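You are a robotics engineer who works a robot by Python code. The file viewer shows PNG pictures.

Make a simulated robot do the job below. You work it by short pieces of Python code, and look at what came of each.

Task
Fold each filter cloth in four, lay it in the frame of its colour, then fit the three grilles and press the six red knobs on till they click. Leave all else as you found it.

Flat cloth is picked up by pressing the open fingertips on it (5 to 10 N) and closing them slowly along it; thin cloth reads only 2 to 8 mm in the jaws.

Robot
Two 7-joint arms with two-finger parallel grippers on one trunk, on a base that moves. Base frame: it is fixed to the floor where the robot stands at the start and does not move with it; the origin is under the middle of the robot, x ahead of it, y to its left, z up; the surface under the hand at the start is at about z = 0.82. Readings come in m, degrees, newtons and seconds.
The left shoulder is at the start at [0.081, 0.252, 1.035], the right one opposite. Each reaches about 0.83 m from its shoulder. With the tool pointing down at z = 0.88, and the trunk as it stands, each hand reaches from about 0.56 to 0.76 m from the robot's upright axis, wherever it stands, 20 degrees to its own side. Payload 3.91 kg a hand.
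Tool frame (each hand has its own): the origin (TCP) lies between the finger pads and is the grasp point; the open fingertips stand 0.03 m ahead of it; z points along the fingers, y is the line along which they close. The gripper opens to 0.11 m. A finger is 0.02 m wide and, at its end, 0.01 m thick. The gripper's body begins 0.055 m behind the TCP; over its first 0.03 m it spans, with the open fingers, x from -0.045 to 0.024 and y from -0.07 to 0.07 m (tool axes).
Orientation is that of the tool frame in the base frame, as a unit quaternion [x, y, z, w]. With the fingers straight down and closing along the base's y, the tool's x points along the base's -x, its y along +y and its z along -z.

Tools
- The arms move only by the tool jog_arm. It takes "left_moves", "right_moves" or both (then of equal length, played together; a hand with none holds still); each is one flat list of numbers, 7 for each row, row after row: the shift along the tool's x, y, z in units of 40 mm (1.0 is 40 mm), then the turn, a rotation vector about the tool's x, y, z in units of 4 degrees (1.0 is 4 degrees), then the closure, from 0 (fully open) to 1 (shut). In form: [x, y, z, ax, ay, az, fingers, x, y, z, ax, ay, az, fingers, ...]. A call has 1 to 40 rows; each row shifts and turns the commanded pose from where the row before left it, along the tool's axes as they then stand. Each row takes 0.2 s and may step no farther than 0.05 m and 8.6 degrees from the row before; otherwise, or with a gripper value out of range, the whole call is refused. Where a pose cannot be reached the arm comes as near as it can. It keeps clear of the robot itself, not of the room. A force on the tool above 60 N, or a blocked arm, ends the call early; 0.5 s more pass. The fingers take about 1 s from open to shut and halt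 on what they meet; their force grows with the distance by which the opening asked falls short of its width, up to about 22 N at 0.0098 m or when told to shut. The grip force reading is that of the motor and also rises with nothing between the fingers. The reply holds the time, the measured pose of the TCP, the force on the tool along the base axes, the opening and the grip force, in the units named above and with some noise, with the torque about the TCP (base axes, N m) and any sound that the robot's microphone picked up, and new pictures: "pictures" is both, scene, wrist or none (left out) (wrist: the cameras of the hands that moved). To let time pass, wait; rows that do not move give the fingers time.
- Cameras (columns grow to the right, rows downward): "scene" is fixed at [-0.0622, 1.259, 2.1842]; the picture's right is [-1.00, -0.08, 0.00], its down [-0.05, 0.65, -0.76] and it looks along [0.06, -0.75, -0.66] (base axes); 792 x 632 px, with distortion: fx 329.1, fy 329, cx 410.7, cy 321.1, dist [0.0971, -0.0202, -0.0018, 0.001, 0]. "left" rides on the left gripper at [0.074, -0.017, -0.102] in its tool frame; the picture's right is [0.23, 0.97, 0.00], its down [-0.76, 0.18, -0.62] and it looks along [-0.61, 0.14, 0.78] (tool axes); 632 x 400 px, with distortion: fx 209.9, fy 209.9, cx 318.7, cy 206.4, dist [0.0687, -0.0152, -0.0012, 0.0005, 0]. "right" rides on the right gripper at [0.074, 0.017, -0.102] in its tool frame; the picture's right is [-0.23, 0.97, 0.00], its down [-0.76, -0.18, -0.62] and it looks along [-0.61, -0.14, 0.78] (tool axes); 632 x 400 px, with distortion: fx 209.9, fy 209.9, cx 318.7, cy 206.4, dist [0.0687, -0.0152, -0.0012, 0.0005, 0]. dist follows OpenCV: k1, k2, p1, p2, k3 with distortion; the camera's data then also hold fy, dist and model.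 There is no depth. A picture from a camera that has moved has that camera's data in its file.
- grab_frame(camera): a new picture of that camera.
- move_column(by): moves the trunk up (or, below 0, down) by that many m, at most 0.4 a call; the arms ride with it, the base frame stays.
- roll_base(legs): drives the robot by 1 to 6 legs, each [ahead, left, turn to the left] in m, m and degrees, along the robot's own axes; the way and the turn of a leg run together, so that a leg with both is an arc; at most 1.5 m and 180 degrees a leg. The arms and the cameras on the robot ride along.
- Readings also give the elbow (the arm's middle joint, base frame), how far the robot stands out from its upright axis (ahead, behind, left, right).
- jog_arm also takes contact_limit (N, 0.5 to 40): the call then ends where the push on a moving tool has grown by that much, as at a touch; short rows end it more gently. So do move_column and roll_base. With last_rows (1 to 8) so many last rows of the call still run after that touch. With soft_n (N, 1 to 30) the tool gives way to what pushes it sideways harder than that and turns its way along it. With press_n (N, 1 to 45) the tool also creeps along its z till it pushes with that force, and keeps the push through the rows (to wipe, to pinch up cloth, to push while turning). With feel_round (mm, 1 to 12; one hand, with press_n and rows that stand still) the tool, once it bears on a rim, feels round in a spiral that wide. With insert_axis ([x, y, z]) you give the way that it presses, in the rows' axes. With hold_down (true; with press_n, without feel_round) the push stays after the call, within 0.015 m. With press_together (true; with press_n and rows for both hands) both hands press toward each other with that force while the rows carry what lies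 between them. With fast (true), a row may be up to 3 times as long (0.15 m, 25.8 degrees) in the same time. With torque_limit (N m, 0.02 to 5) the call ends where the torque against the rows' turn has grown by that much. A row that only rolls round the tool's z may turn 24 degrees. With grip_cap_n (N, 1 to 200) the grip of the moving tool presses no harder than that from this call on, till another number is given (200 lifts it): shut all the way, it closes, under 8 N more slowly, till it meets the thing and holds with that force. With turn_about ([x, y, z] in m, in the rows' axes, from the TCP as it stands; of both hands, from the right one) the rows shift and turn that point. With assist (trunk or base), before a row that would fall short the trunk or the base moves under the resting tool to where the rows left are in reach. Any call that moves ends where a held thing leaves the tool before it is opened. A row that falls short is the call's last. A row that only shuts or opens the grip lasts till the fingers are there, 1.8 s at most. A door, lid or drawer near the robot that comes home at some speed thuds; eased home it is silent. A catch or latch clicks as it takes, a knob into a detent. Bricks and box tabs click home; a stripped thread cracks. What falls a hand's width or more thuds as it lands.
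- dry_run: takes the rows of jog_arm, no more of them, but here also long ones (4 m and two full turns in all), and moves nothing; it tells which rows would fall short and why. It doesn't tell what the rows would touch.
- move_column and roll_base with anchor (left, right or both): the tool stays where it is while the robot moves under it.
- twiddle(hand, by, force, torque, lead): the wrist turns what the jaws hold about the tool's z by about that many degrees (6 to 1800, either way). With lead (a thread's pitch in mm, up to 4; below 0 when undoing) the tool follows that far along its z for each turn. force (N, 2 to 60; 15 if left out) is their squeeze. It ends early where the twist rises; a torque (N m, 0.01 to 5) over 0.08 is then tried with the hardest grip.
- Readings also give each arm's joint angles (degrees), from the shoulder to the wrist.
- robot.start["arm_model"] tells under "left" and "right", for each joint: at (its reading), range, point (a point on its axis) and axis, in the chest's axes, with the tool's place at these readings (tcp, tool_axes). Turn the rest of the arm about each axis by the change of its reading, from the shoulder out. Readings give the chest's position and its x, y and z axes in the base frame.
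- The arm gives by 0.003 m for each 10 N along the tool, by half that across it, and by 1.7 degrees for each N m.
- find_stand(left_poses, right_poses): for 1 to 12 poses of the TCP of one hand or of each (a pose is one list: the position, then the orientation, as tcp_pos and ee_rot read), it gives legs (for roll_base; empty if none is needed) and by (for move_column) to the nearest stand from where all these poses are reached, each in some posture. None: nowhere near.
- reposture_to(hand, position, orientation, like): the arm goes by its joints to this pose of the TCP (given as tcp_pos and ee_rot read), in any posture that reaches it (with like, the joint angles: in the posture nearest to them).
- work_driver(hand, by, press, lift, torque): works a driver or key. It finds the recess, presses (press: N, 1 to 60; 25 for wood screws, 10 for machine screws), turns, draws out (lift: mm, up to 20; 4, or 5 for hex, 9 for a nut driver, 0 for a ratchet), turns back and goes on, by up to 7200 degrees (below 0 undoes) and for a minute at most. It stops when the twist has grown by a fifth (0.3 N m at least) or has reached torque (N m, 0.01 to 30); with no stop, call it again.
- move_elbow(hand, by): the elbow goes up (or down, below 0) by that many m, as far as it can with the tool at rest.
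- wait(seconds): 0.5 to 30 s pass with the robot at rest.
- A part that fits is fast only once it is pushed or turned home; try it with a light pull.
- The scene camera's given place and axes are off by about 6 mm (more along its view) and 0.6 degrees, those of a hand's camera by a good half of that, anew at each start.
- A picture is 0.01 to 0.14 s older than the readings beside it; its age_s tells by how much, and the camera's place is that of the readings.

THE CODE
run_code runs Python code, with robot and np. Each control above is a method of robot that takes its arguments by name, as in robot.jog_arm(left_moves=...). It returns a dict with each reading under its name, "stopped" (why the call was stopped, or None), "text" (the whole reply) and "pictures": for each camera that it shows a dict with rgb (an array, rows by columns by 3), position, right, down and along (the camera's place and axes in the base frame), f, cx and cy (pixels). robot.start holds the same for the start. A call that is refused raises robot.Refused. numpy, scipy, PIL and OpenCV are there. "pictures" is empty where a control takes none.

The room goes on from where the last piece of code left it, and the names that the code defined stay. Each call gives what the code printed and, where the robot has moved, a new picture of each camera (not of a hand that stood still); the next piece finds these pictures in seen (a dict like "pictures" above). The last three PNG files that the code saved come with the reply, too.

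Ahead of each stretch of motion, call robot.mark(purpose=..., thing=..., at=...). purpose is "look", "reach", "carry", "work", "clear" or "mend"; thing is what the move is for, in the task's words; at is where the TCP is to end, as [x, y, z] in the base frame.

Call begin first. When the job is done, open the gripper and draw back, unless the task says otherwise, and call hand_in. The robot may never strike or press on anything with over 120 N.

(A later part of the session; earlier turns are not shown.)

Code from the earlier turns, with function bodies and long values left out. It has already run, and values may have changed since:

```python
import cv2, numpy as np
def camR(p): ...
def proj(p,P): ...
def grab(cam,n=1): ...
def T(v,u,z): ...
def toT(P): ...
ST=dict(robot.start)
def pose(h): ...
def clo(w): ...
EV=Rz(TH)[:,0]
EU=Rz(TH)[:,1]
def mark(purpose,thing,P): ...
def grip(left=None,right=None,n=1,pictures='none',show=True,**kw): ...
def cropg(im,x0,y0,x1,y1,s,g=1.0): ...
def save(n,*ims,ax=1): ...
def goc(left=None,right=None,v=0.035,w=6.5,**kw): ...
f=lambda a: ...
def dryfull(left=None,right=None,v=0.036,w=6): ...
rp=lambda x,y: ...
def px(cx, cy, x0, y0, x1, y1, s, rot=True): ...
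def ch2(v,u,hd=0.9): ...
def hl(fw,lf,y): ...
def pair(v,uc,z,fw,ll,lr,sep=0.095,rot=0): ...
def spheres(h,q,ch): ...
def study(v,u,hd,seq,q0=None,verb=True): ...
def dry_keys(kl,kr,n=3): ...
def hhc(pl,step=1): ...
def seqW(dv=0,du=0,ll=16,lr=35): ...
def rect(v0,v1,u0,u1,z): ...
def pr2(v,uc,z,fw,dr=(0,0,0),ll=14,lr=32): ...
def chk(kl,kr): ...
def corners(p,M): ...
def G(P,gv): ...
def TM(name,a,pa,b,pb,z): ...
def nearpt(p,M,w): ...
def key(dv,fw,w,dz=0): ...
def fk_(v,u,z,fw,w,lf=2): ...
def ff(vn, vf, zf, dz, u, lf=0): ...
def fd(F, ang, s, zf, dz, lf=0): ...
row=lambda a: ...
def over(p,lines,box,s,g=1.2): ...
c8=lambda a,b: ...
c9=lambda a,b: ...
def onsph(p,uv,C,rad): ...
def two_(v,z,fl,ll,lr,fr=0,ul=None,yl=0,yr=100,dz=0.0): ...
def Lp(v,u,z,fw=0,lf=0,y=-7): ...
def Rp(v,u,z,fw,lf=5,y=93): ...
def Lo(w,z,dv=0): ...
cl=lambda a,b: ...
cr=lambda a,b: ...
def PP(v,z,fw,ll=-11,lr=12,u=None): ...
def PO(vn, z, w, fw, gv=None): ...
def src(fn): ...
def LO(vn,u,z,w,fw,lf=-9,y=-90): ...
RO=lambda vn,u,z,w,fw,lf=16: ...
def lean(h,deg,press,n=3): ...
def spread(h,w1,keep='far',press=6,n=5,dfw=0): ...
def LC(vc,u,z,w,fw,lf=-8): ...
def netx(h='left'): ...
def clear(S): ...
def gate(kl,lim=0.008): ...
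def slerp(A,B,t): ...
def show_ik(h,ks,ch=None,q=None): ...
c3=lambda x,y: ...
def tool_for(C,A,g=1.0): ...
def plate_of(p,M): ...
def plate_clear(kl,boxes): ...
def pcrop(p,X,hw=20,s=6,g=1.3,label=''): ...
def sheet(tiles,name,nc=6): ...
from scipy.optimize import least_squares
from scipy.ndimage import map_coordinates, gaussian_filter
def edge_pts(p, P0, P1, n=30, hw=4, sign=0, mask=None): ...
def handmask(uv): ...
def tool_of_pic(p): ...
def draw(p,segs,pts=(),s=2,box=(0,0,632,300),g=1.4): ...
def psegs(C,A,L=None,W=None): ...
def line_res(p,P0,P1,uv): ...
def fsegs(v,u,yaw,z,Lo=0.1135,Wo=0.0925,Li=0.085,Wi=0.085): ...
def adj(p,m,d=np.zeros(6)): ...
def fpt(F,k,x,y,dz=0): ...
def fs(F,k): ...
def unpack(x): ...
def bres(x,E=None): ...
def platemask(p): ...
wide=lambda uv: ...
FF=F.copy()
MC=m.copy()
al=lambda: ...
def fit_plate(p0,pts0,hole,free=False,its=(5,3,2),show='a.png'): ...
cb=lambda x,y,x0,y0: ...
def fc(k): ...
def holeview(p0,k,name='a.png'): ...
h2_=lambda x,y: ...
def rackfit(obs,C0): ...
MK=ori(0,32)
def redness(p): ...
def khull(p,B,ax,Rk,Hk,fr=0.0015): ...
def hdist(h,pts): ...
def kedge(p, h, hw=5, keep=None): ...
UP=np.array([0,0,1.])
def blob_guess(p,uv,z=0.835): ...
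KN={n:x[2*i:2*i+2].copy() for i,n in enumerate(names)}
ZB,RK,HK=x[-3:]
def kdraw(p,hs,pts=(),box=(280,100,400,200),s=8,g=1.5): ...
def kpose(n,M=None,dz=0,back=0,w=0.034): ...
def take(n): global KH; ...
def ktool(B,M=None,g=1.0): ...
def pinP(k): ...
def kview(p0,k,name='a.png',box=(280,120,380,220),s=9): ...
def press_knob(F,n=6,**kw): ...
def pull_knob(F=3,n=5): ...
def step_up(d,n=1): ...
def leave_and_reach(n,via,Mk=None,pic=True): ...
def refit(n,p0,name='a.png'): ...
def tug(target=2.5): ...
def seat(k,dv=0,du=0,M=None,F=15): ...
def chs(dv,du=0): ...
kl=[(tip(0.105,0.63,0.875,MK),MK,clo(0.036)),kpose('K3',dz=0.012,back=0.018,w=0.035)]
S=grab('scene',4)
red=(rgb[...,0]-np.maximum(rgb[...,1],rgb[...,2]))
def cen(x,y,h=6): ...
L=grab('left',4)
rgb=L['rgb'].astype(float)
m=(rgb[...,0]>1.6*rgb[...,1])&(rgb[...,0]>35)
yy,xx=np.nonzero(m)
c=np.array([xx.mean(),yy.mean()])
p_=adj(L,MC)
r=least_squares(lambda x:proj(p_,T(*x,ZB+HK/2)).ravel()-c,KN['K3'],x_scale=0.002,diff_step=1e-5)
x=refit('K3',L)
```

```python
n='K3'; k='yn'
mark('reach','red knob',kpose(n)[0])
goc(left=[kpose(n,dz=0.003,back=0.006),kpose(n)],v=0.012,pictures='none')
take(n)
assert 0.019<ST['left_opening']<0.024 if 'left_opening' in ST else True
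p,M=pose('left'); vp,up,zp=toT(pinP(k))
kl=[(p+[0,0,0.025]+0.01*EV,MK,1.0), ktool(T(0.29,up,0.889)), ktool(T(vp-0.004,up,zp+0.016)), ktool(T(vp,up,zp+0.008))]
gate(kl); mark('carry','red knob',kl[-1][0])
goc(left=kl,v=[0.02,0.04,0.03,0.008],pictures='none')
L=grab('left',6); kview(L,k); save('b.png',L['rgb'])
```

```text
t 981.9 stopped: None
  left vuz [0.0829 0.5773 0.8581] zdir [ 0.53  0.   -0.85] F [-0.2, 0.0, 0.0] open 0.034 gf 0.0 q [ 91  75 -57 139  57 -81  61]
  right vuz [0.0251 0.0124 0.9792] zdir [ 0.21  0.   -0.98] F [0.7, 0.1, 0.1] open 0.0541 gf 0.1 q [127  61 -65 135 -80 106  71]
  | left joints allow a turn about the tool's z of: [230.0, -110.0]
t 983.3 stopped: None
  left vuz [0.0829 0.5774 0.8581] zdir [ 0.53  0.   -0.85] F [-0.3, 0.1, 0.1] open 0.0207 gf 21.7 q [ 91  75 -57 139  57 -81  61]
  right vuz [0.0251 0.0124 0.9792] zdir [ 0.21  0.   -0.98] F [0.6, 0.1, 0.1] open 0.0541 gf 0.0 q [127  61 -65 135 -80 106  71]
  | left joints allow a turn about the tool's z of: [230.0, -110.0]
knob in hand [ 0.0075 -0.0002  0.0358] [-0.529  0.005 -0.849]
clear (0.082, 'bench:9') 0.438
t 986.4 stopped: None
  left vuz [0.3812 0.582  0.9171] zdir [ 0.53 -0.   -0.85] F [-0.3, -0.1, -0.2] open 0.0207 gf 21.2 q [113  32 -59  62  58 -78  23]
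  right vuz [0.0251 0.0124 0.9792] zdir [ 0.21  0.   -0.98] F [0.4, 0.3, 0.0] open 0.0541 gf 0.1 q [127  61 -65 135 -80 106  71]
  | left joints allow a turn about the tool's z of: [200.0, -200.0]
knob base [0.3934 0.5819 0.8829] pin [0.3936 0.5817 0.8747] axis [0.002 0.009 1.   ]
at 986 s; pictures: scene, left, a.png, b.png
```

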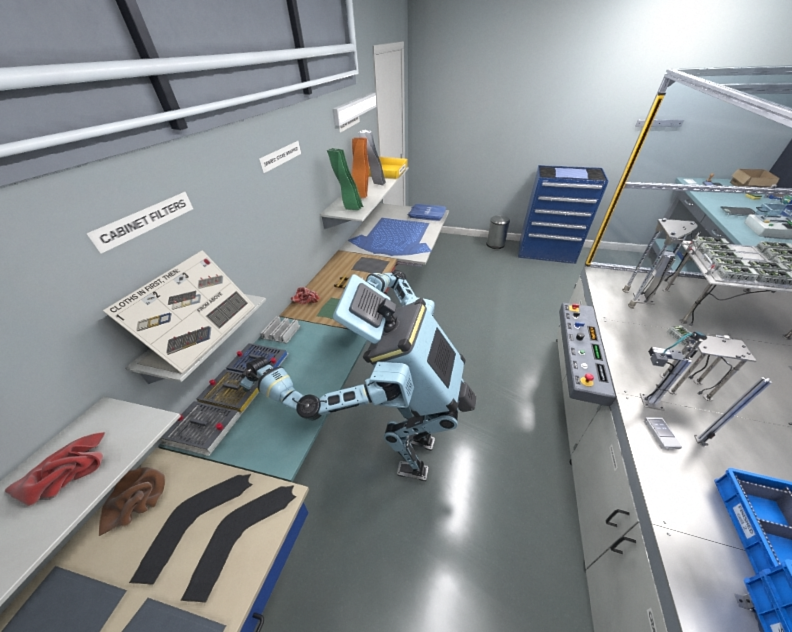

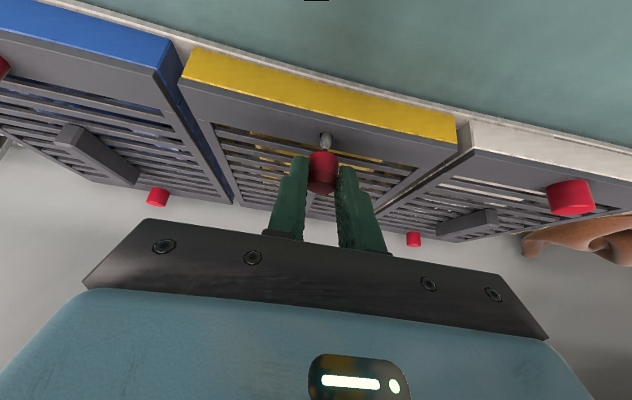

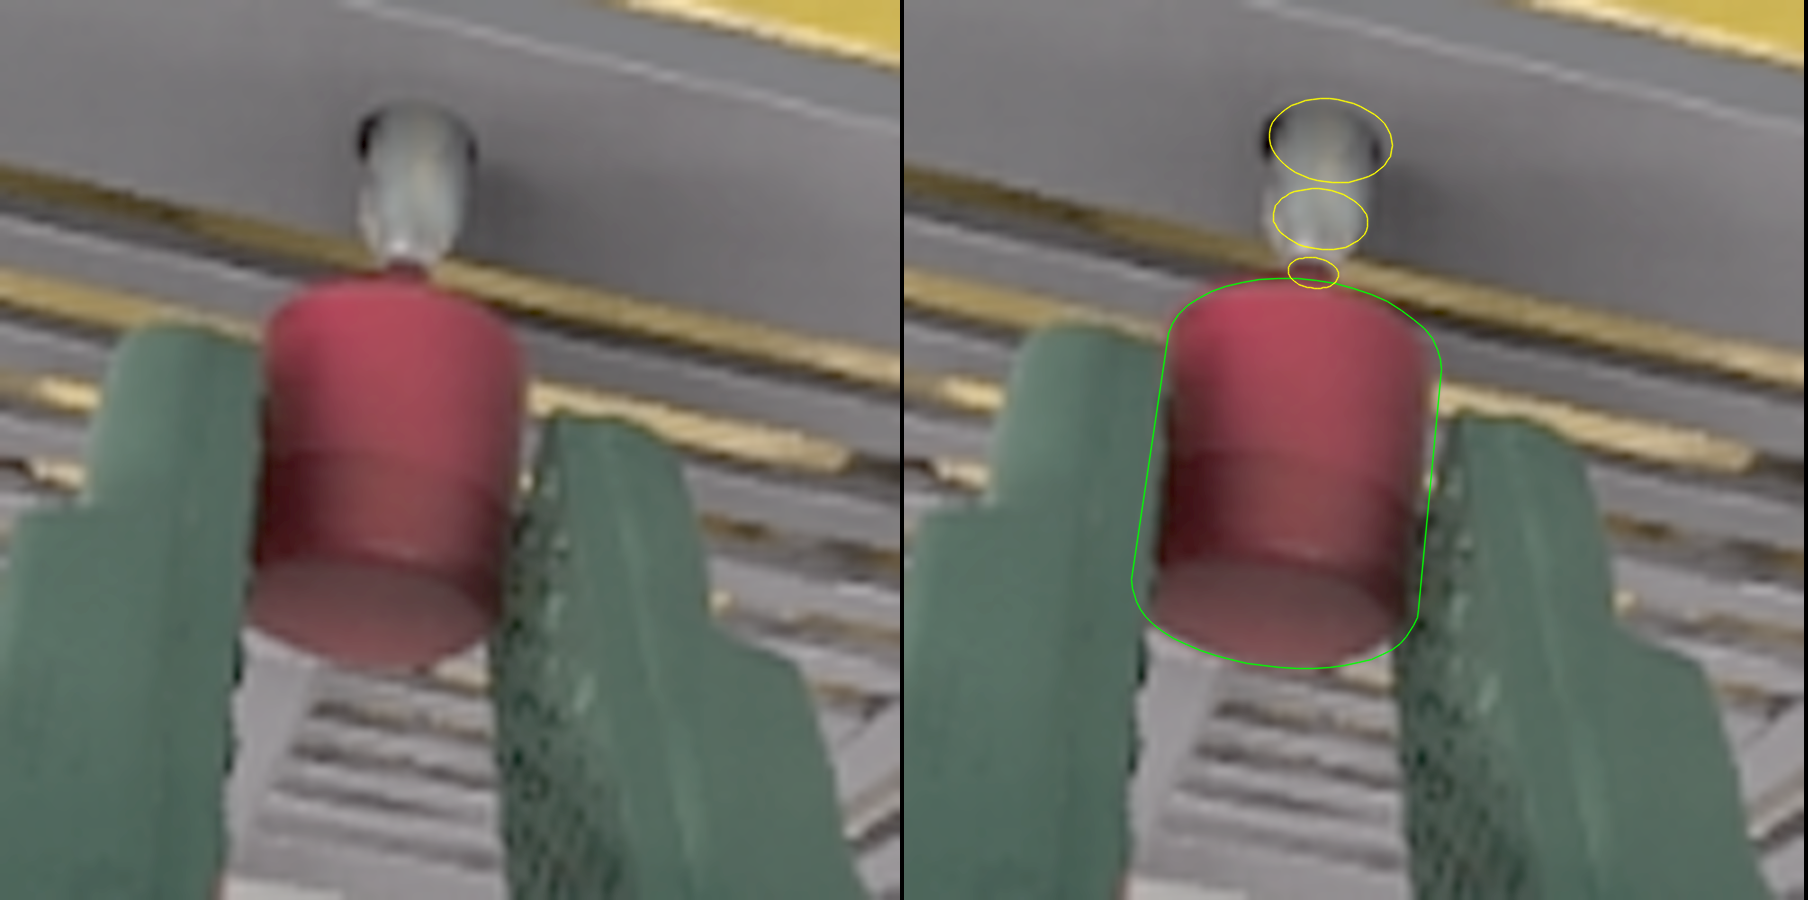

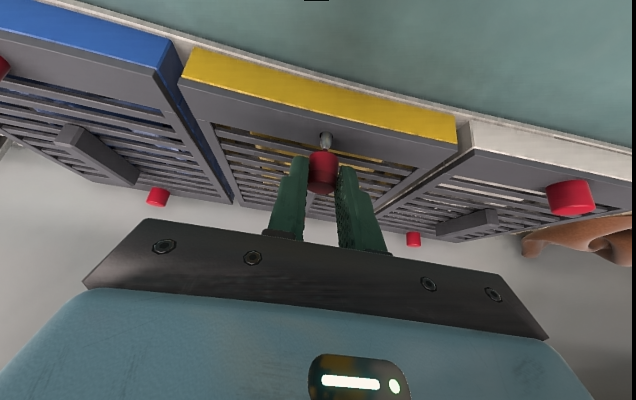

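```python
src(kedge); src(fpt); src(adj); print(FF, RK,HK,ZB)
p_=adj(L,MC)
def kb(k,d): 
    v,u,z=toT(pinP(k)); return T(v+d[0],u+d[1],0.864+d[2])
ims=[]
for k_,box in(('wn',(535,165,605,235)),('bf',(122,162,192,232)),('wf',(378,204,448,274))):
    ims.append(kdraw(p_,[khull(p_,kb(k_,[0,0,0]),UP,RK,HK)],box=box,s=8))
save('a.png',*ims)
```

```text
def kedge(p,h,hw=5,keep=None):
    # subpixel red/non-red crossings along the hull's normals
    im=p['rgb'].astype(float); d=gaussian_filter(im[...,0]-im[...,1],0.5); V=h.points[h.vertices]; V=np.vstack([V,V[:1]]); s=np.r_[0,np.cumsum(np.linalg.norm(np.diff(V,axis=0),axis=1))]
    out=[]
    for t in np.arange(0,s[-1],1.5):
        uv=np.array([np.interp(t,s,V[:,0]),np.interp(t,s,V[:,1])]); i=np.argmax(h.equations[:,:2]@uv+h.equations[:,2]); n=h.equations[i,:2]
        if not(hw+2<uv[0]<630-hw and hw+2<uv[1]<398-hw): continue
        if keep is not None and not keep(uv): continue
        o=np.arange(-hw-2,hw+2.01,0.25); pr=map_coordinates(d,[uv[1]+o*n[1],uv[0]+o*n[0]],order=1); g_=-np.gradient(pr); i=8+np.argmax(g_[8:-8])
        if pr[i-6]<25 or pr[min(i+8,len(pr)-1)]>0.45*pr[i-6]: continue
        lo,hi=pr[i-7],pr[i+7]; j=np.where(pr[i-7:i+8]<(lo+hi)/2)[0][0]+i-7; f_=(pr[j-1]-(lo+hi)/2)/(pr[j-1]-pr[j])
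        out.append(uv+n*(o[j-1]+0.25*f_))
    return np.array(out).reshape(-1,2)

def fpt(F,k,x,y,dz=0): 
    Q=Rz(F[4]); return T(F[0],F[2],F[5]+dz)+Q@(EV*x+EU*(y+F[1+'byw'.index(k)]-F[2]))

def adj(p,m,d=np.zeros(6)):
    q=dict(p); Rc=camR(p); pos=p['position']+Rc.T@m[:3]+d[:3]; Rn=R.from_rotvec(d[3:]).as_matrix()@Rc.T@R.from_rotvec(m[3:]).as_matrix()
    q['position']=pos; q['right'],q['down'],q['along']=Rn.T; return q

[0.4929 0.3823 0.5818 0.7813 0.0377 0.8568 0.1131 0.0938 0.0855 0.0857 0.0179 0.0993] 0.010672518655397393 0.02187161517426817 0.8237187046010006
at 986 s; pictures: a.png
```

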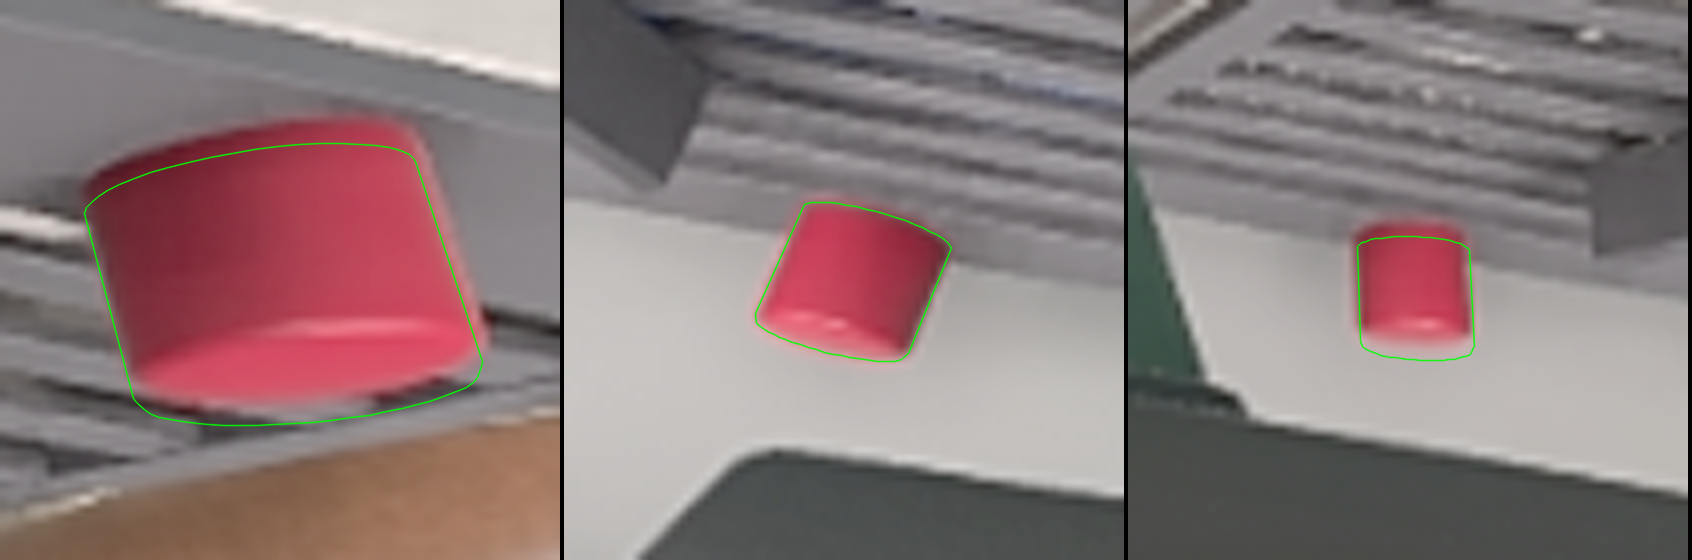

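```python
E={}
for k_,d in(('wn',[0,0,-0.002]),('bf',[0,0,0]),('wf',[0,0,-0.003]),('bn',[0,0,0])):
    try:
        E[k_]=kedge(p_,khull(p_,kb(k_,d),UP,RK,HK),3); print(k_,len(E[k_]))
    except Exception as e: print(k_,e)
hole=np.array([280+418/9-0.5,120+143/9-0.5]); tipx=np.array([280+405/9-0.5,120+270/9-0.5])
def res(d,full=True):
    q=adj(L,MC,np.r_[d[0]*EV+d[1]*EU+d[2]*UP,d[3:]])
    o=[hdist(khull(q,kb(k_,[0,0,0]),UP,RK,HK),E[k_])/np.sqrt(len(E[k_])/4) for k_ in E if len(E[k_])>5]
    o.append((proj(q,kb('yn',[0,0,0])).ravel()-hole))
    return np.r_[np.concatenate(o),d[:3]/0.01,d[3:]/0.01]
r=least_squares(res,np.zeros(6),x_scale=0.002,diff_step=None,loss='soft_l1',f_scale=0.5); print(r.x.round(4),np.sqrt(np.mean(r.fun**2)))
q=adj(L,MC,np.r_[r.x[0]*EV+r.x[1]*EU+r.x[2]*UP,r.x[3:]])
print(proj(q,kb('yn',[0,0,0])),hole,proj(q,pinP('yn')+[0,0,0.002]),tipx)
# pin tip in the reckoned frame
for Pq in(kb('yn',[0,0,0]),pinP('yn')+[0,0,0.002]):
    c_=camR(q)@(Pq-q['position']); Pr=p_['position']+camR(p_).T@c_; print(toT(Pr).round(4),toT(Pq).round(4))
J=r.jac; print(np.sqrt(np.diag(np.linalg.inv(J.T@J)))*0.5)
```

```text
wn 94
bf 47
wf 37
bn 14
[-0.      0.0005  0.0006  0.0052 -0.0037 -0.0022] 0.11741216391149967
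[325.9326 135.734 ] [325.9444 135.3889] [323.9909 150.6639] [324.5 149.5]
[0.3933 0.5809 0.863 ] [0.3936 0.5817 0.864 ]
[0.3934 0.581  0.8757] [0.3936 0.5817 0.8767]
[0.0003 0.0006 0.0004 0.0012 0.0021 0.0013]
at 986 s; pictures: none, as the robot has not moved
```

```python
ok=seat('yn',-0.0002,-0.0006); print(ok)
if ok: print(tug())
```

```text
touch [0.3919 0.5814 0.8653] [-2.3, 1.7, 1.7] None []
t 989.2 stopped: None
  left vuz [0.3783 0.5815 0.8982] zdir [ 0.54  0.01 -0.84] F [-5.7, 4.1, 14.4] open 0.0204 gf 21.6 q [111  33 -59  64  56 -76  24]
  right vuz [0.0234 0.0121 0.9796] zdir [ 0.21  0.   -0.98] F [0.7, 0.2, 0.1] open 0.0541 gf 0.1 q [127  61 -65 135 -80 106  71]
  | left joints allow a turn about the tool's z of: [200.0, -200.0]
  | heard: snap
knob base [0.3914 0.5815 0.864 ]
True
step 0.006 F [-5.2, 2.5, 6.4] base z 0.8641 None []
step 0.004238095238095238 F [-5.6, 1.8, 0.7] base z 0.8641 None []
step 0.0015238095238095239 F [-5.6, 1.5, -0.9] base z 0.8641 None []
step 0.0007619047619047619 F [-5.7, 1.7, -2.0] base z 0.8641 None []
-2.0
at 991 s; pictures: scene, left
```

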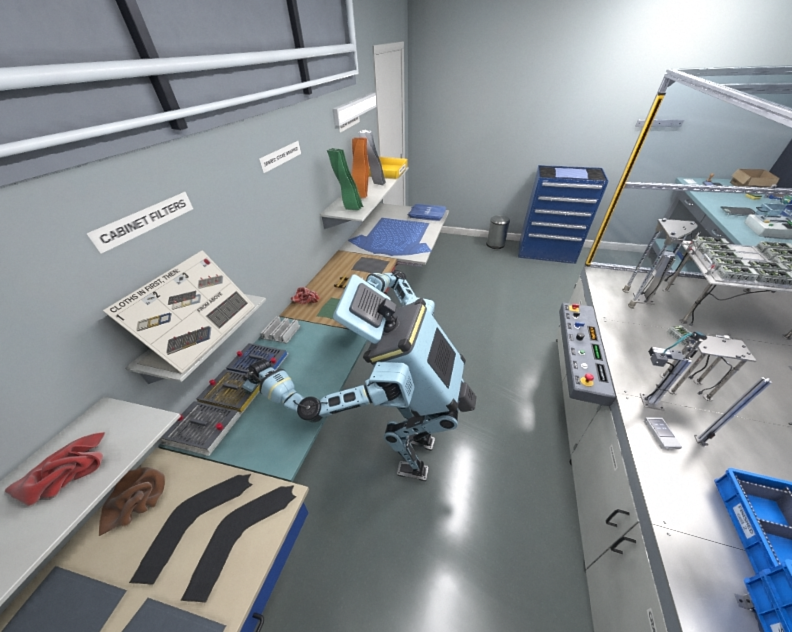

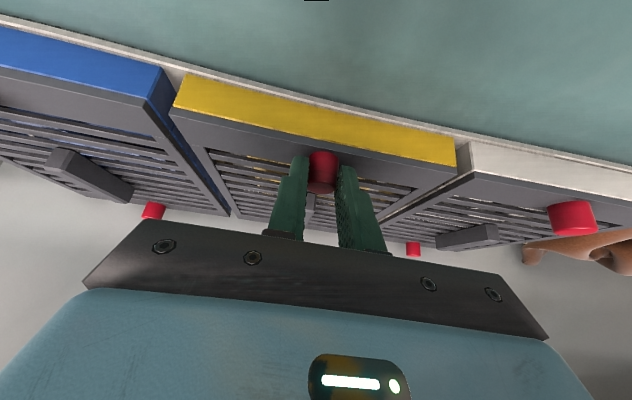

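```python
p,M=pose('left'); PE=T(0.25,0.582,1.02)
kl=[(p-0.015*M[:,2]+[0,0,0.022],M,clo(0.04)),(PE,MK,0.0)]
gate(kl); print(dryfull(left=kl))
mark('clear','red knob',PE)
grip(left=clo(0.034),n=1,show=False)
goc(left=kl,v=[0.018,0.035],pictures='none')
L=grab('left',6); S=grab('scene',6)
save('a.png',cropg(L['rgb'],0,0,632,300,3,1.2)); save('b.png',cropg(S['rgb'],140,240,420,500,4,1.1))
```

```text
clear (0.107, 'shelf:0') 0.47
(7, 'every row is in reach')
t 994.2 stopped: None
  left vuz [0.2514 0.5819 1.0222] zdir [ 0.53  0.   -0.85] F [0.4, 0.2, 0.0] open 0.1098 gf 0.0 q [116  48 -52  96  65 -98  37]
  right vuz [0.025  0.0123 0.9791] zdir [ 0.21  0.   -0.98] F [0.7, 0.1, 0.0] open 0.0541 gf 0.1 q [127  61 -65 135 -80 106  71]
  | left joints allow a turn about the tool's z of: [210.0, -140.0]
at 994 s; pictures: scene, left, a.png, b.png
```

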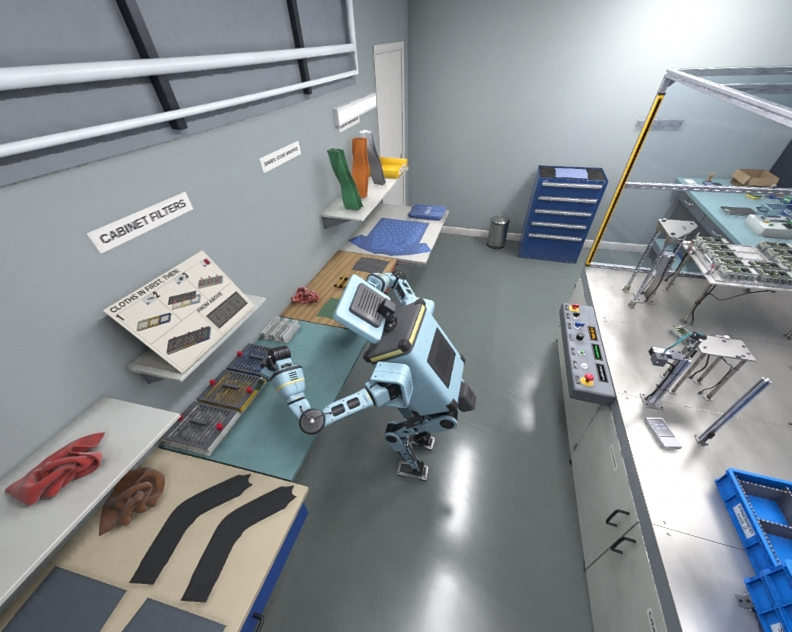

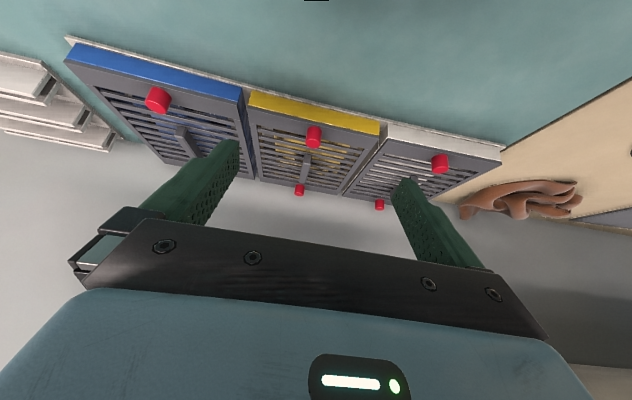

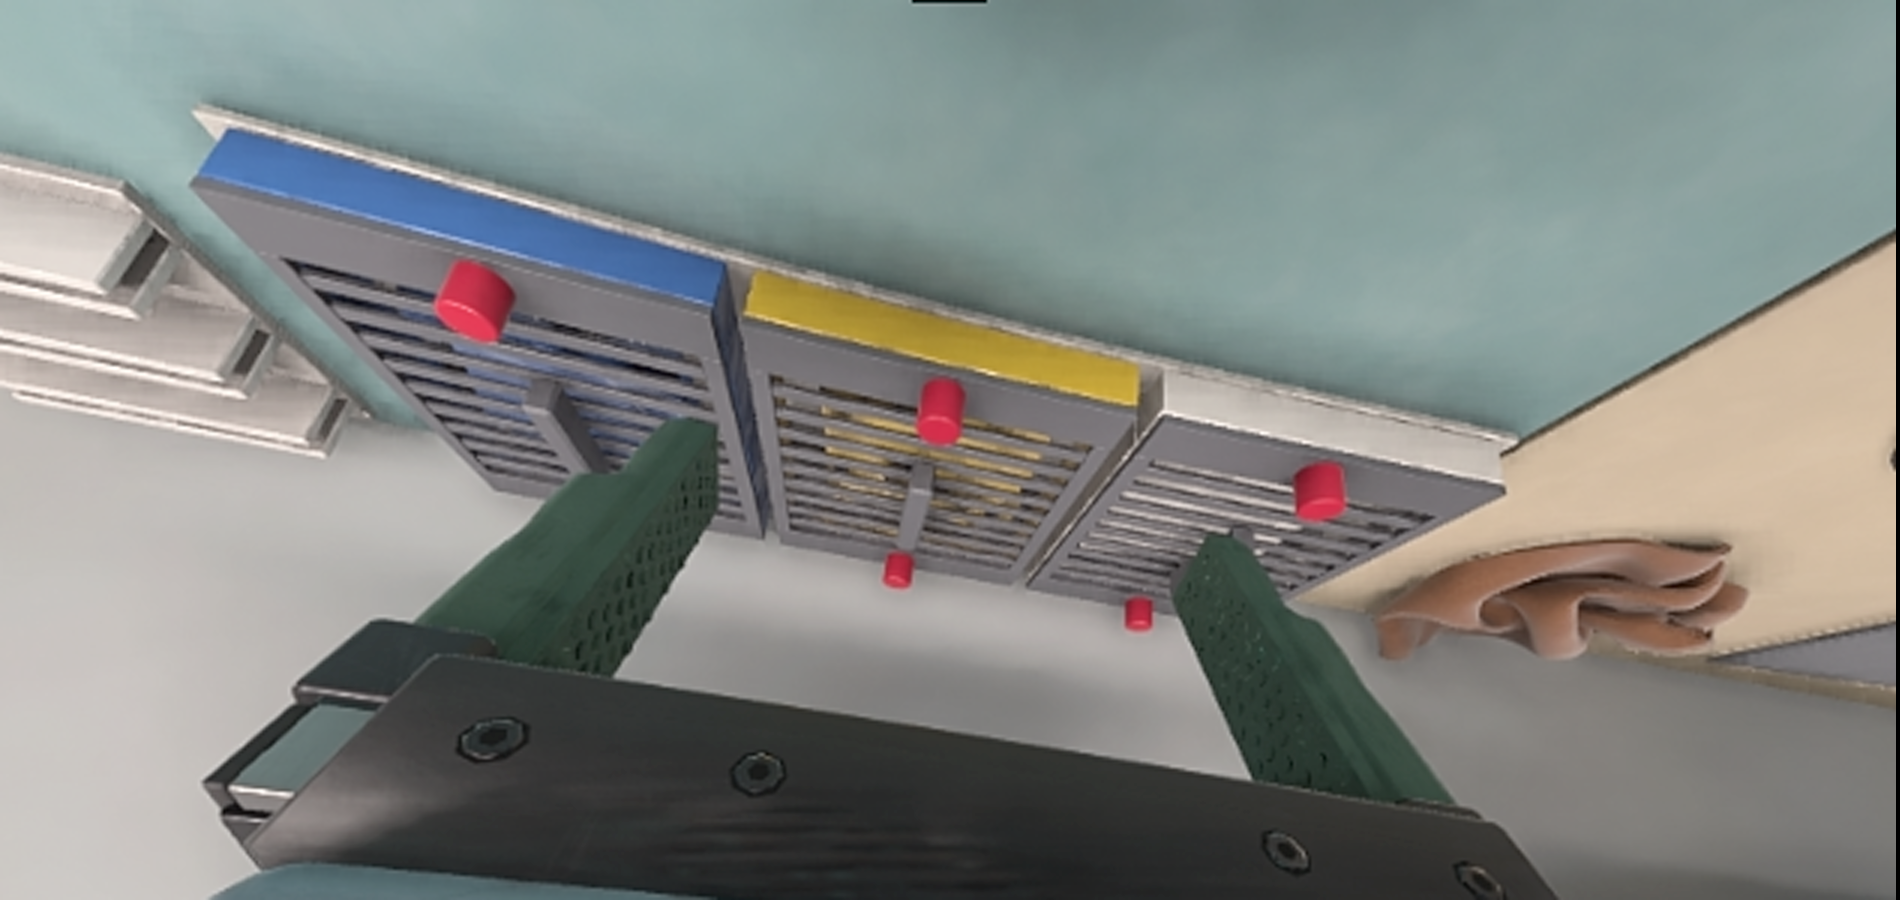

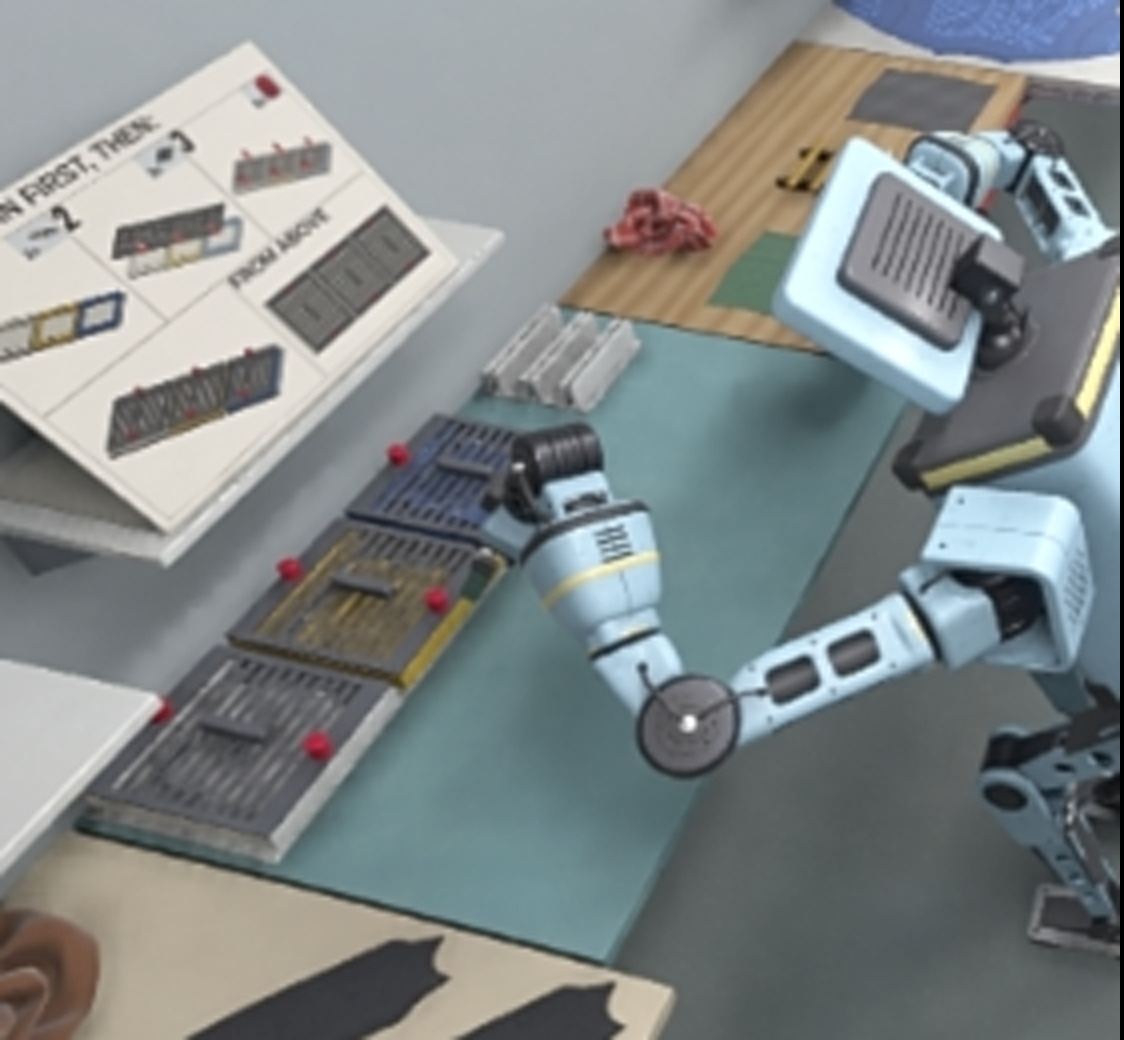

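```python
p_=adj(L,MC); E={}
for k_ in('bn','yn','wn','yf','wf'):
    E[k_]=kedge(p_,khull(p_,kb(k_,[0,0,0]),UP,RK,HK),4)
def cam(d): return adj(L,MC,np.r_[d[0]*EV+d[1]*EU+d[2]*UP,d[3:]])
def res(d):
    q=cam(d); return np.r_[np.concatenate([hdist(khull(q,kb(k_,[0,0,0]),UP,RK,HK),E[k_])/np.sqrt(len(E[k_])/4) for k_ in E]),d[:3]/0.004,d[3:]/0.006]
d=least_squares(res,np.zeros(6),x_scale=0.002,loss='soft_l1',f_scale=0.5).x; q=cam(d); print(d.round(4))
for k_ in E:
    r=least_squares(lambda z:hdist(khull(q,kb(k_,[0,0,z[0]]),UP,RK,HK),E[k_]),[0.0001],x_scale=0.002,loss='soft_l1',f_scale=0.4); print(k_,len(E[k_]),'dz mm',round(r.x[0]*1000,2))
S0=robot.start['pictures']['scene']['rgb']
save('a.png',cropg(S0,0,120,480,632,2,1.0),cropg(S['rgb'],0,120,480,632,2,1.0))
df=np.abs(gaussian_filter(S0.astype(float),(1,1,0))-gaussian_filter(S['rgb'].astype(float),(1,1,0))).max(2)
save('b.png',np.repeat(np.clip(df*4,0,255).astype(np.uint8)[...,None],3,2))
```

```text
[ 0.0011 -0.0002  0.0006  0.001  -0.003   0.0002]
bn 55 dz mm 0.13
yn 43 dz mm -0.01
wn 42 dz mm -0.01
yf 26 dz mm -0.37
wf 25 dz mm -0.33
at 994 s; pictures: a.png, b.png
```

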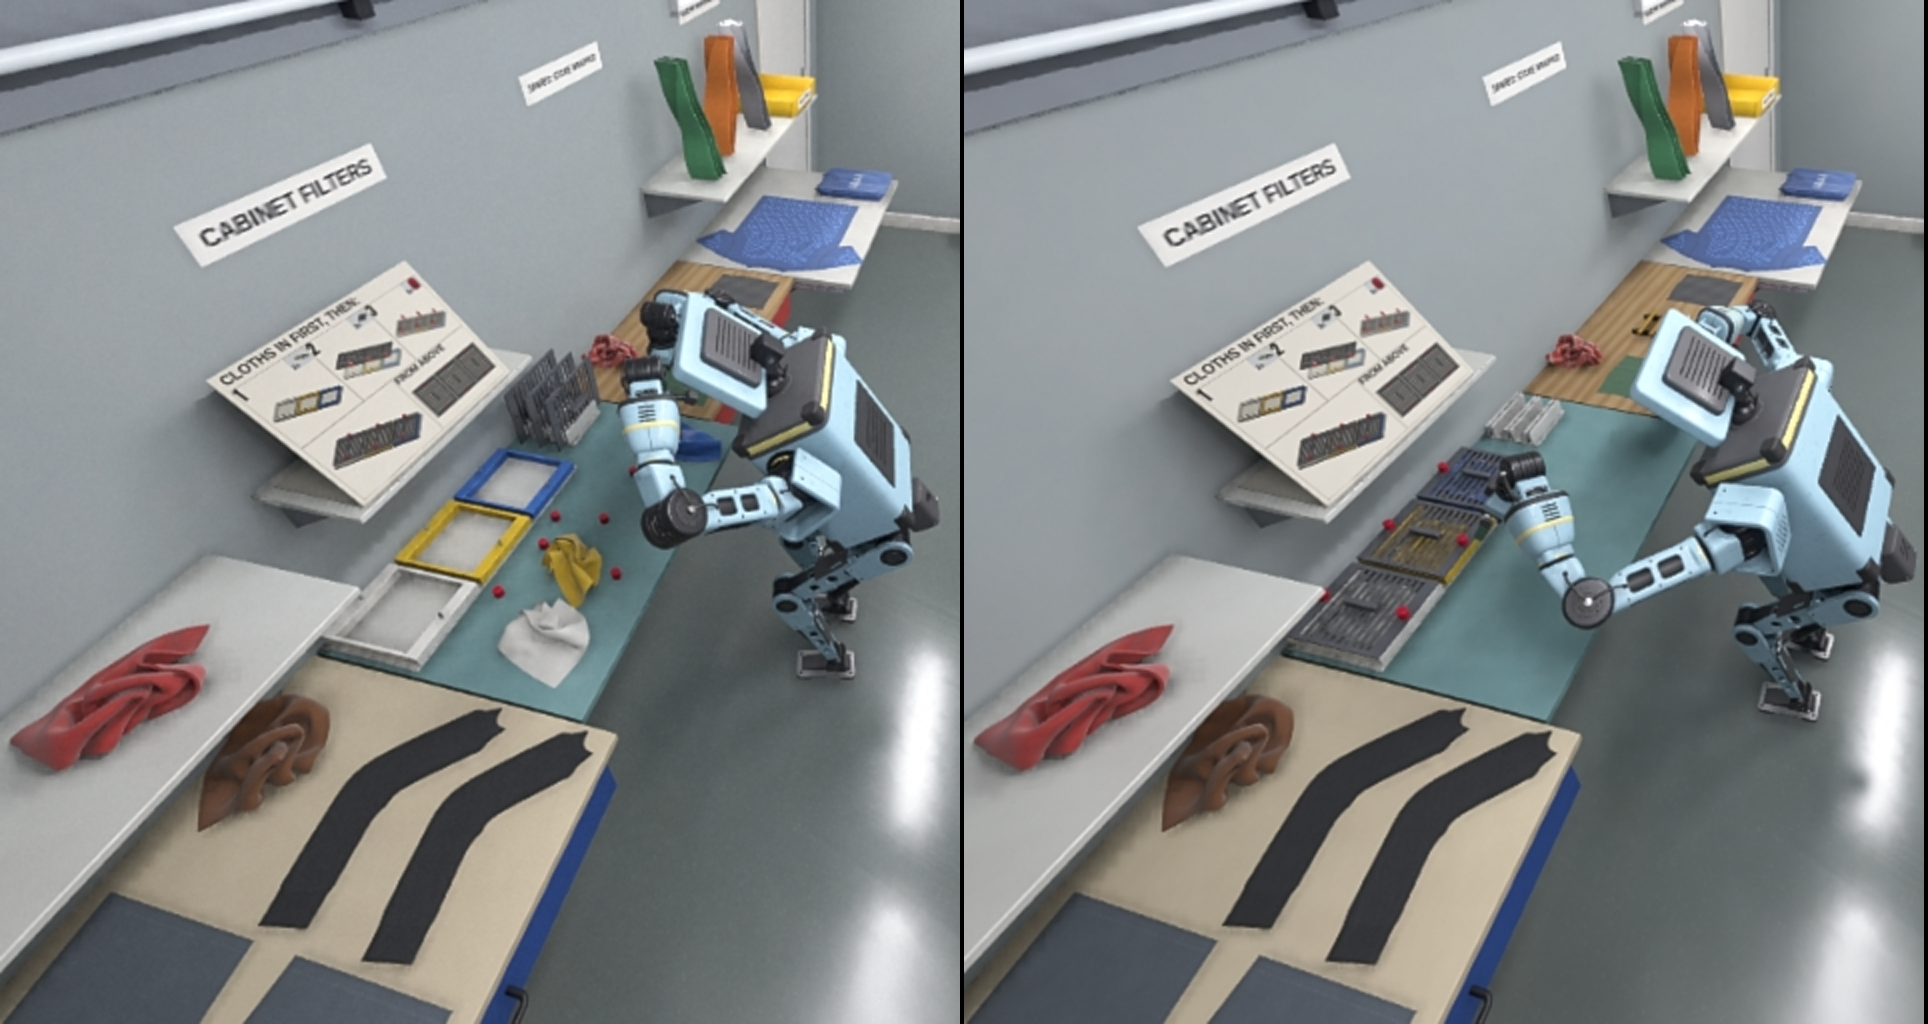

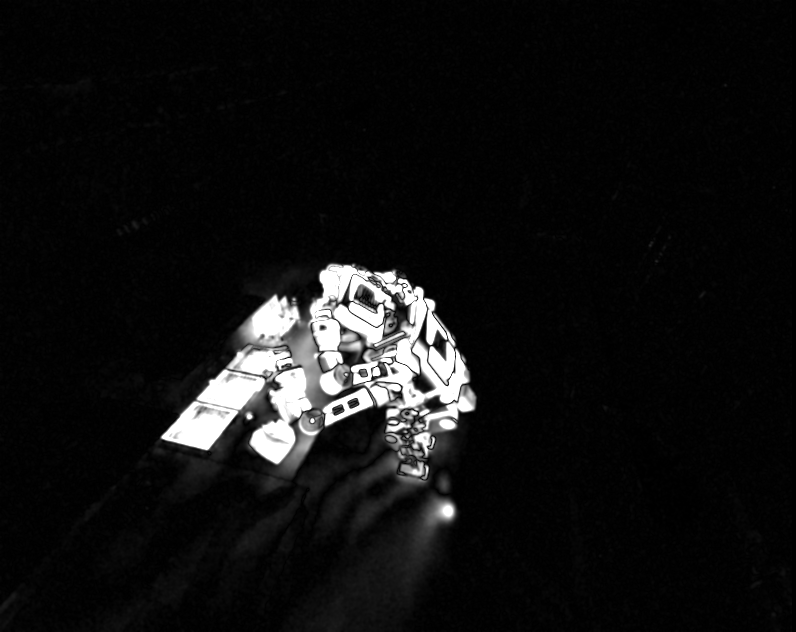

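Request:
hand_in()

```text
Handed in.
```

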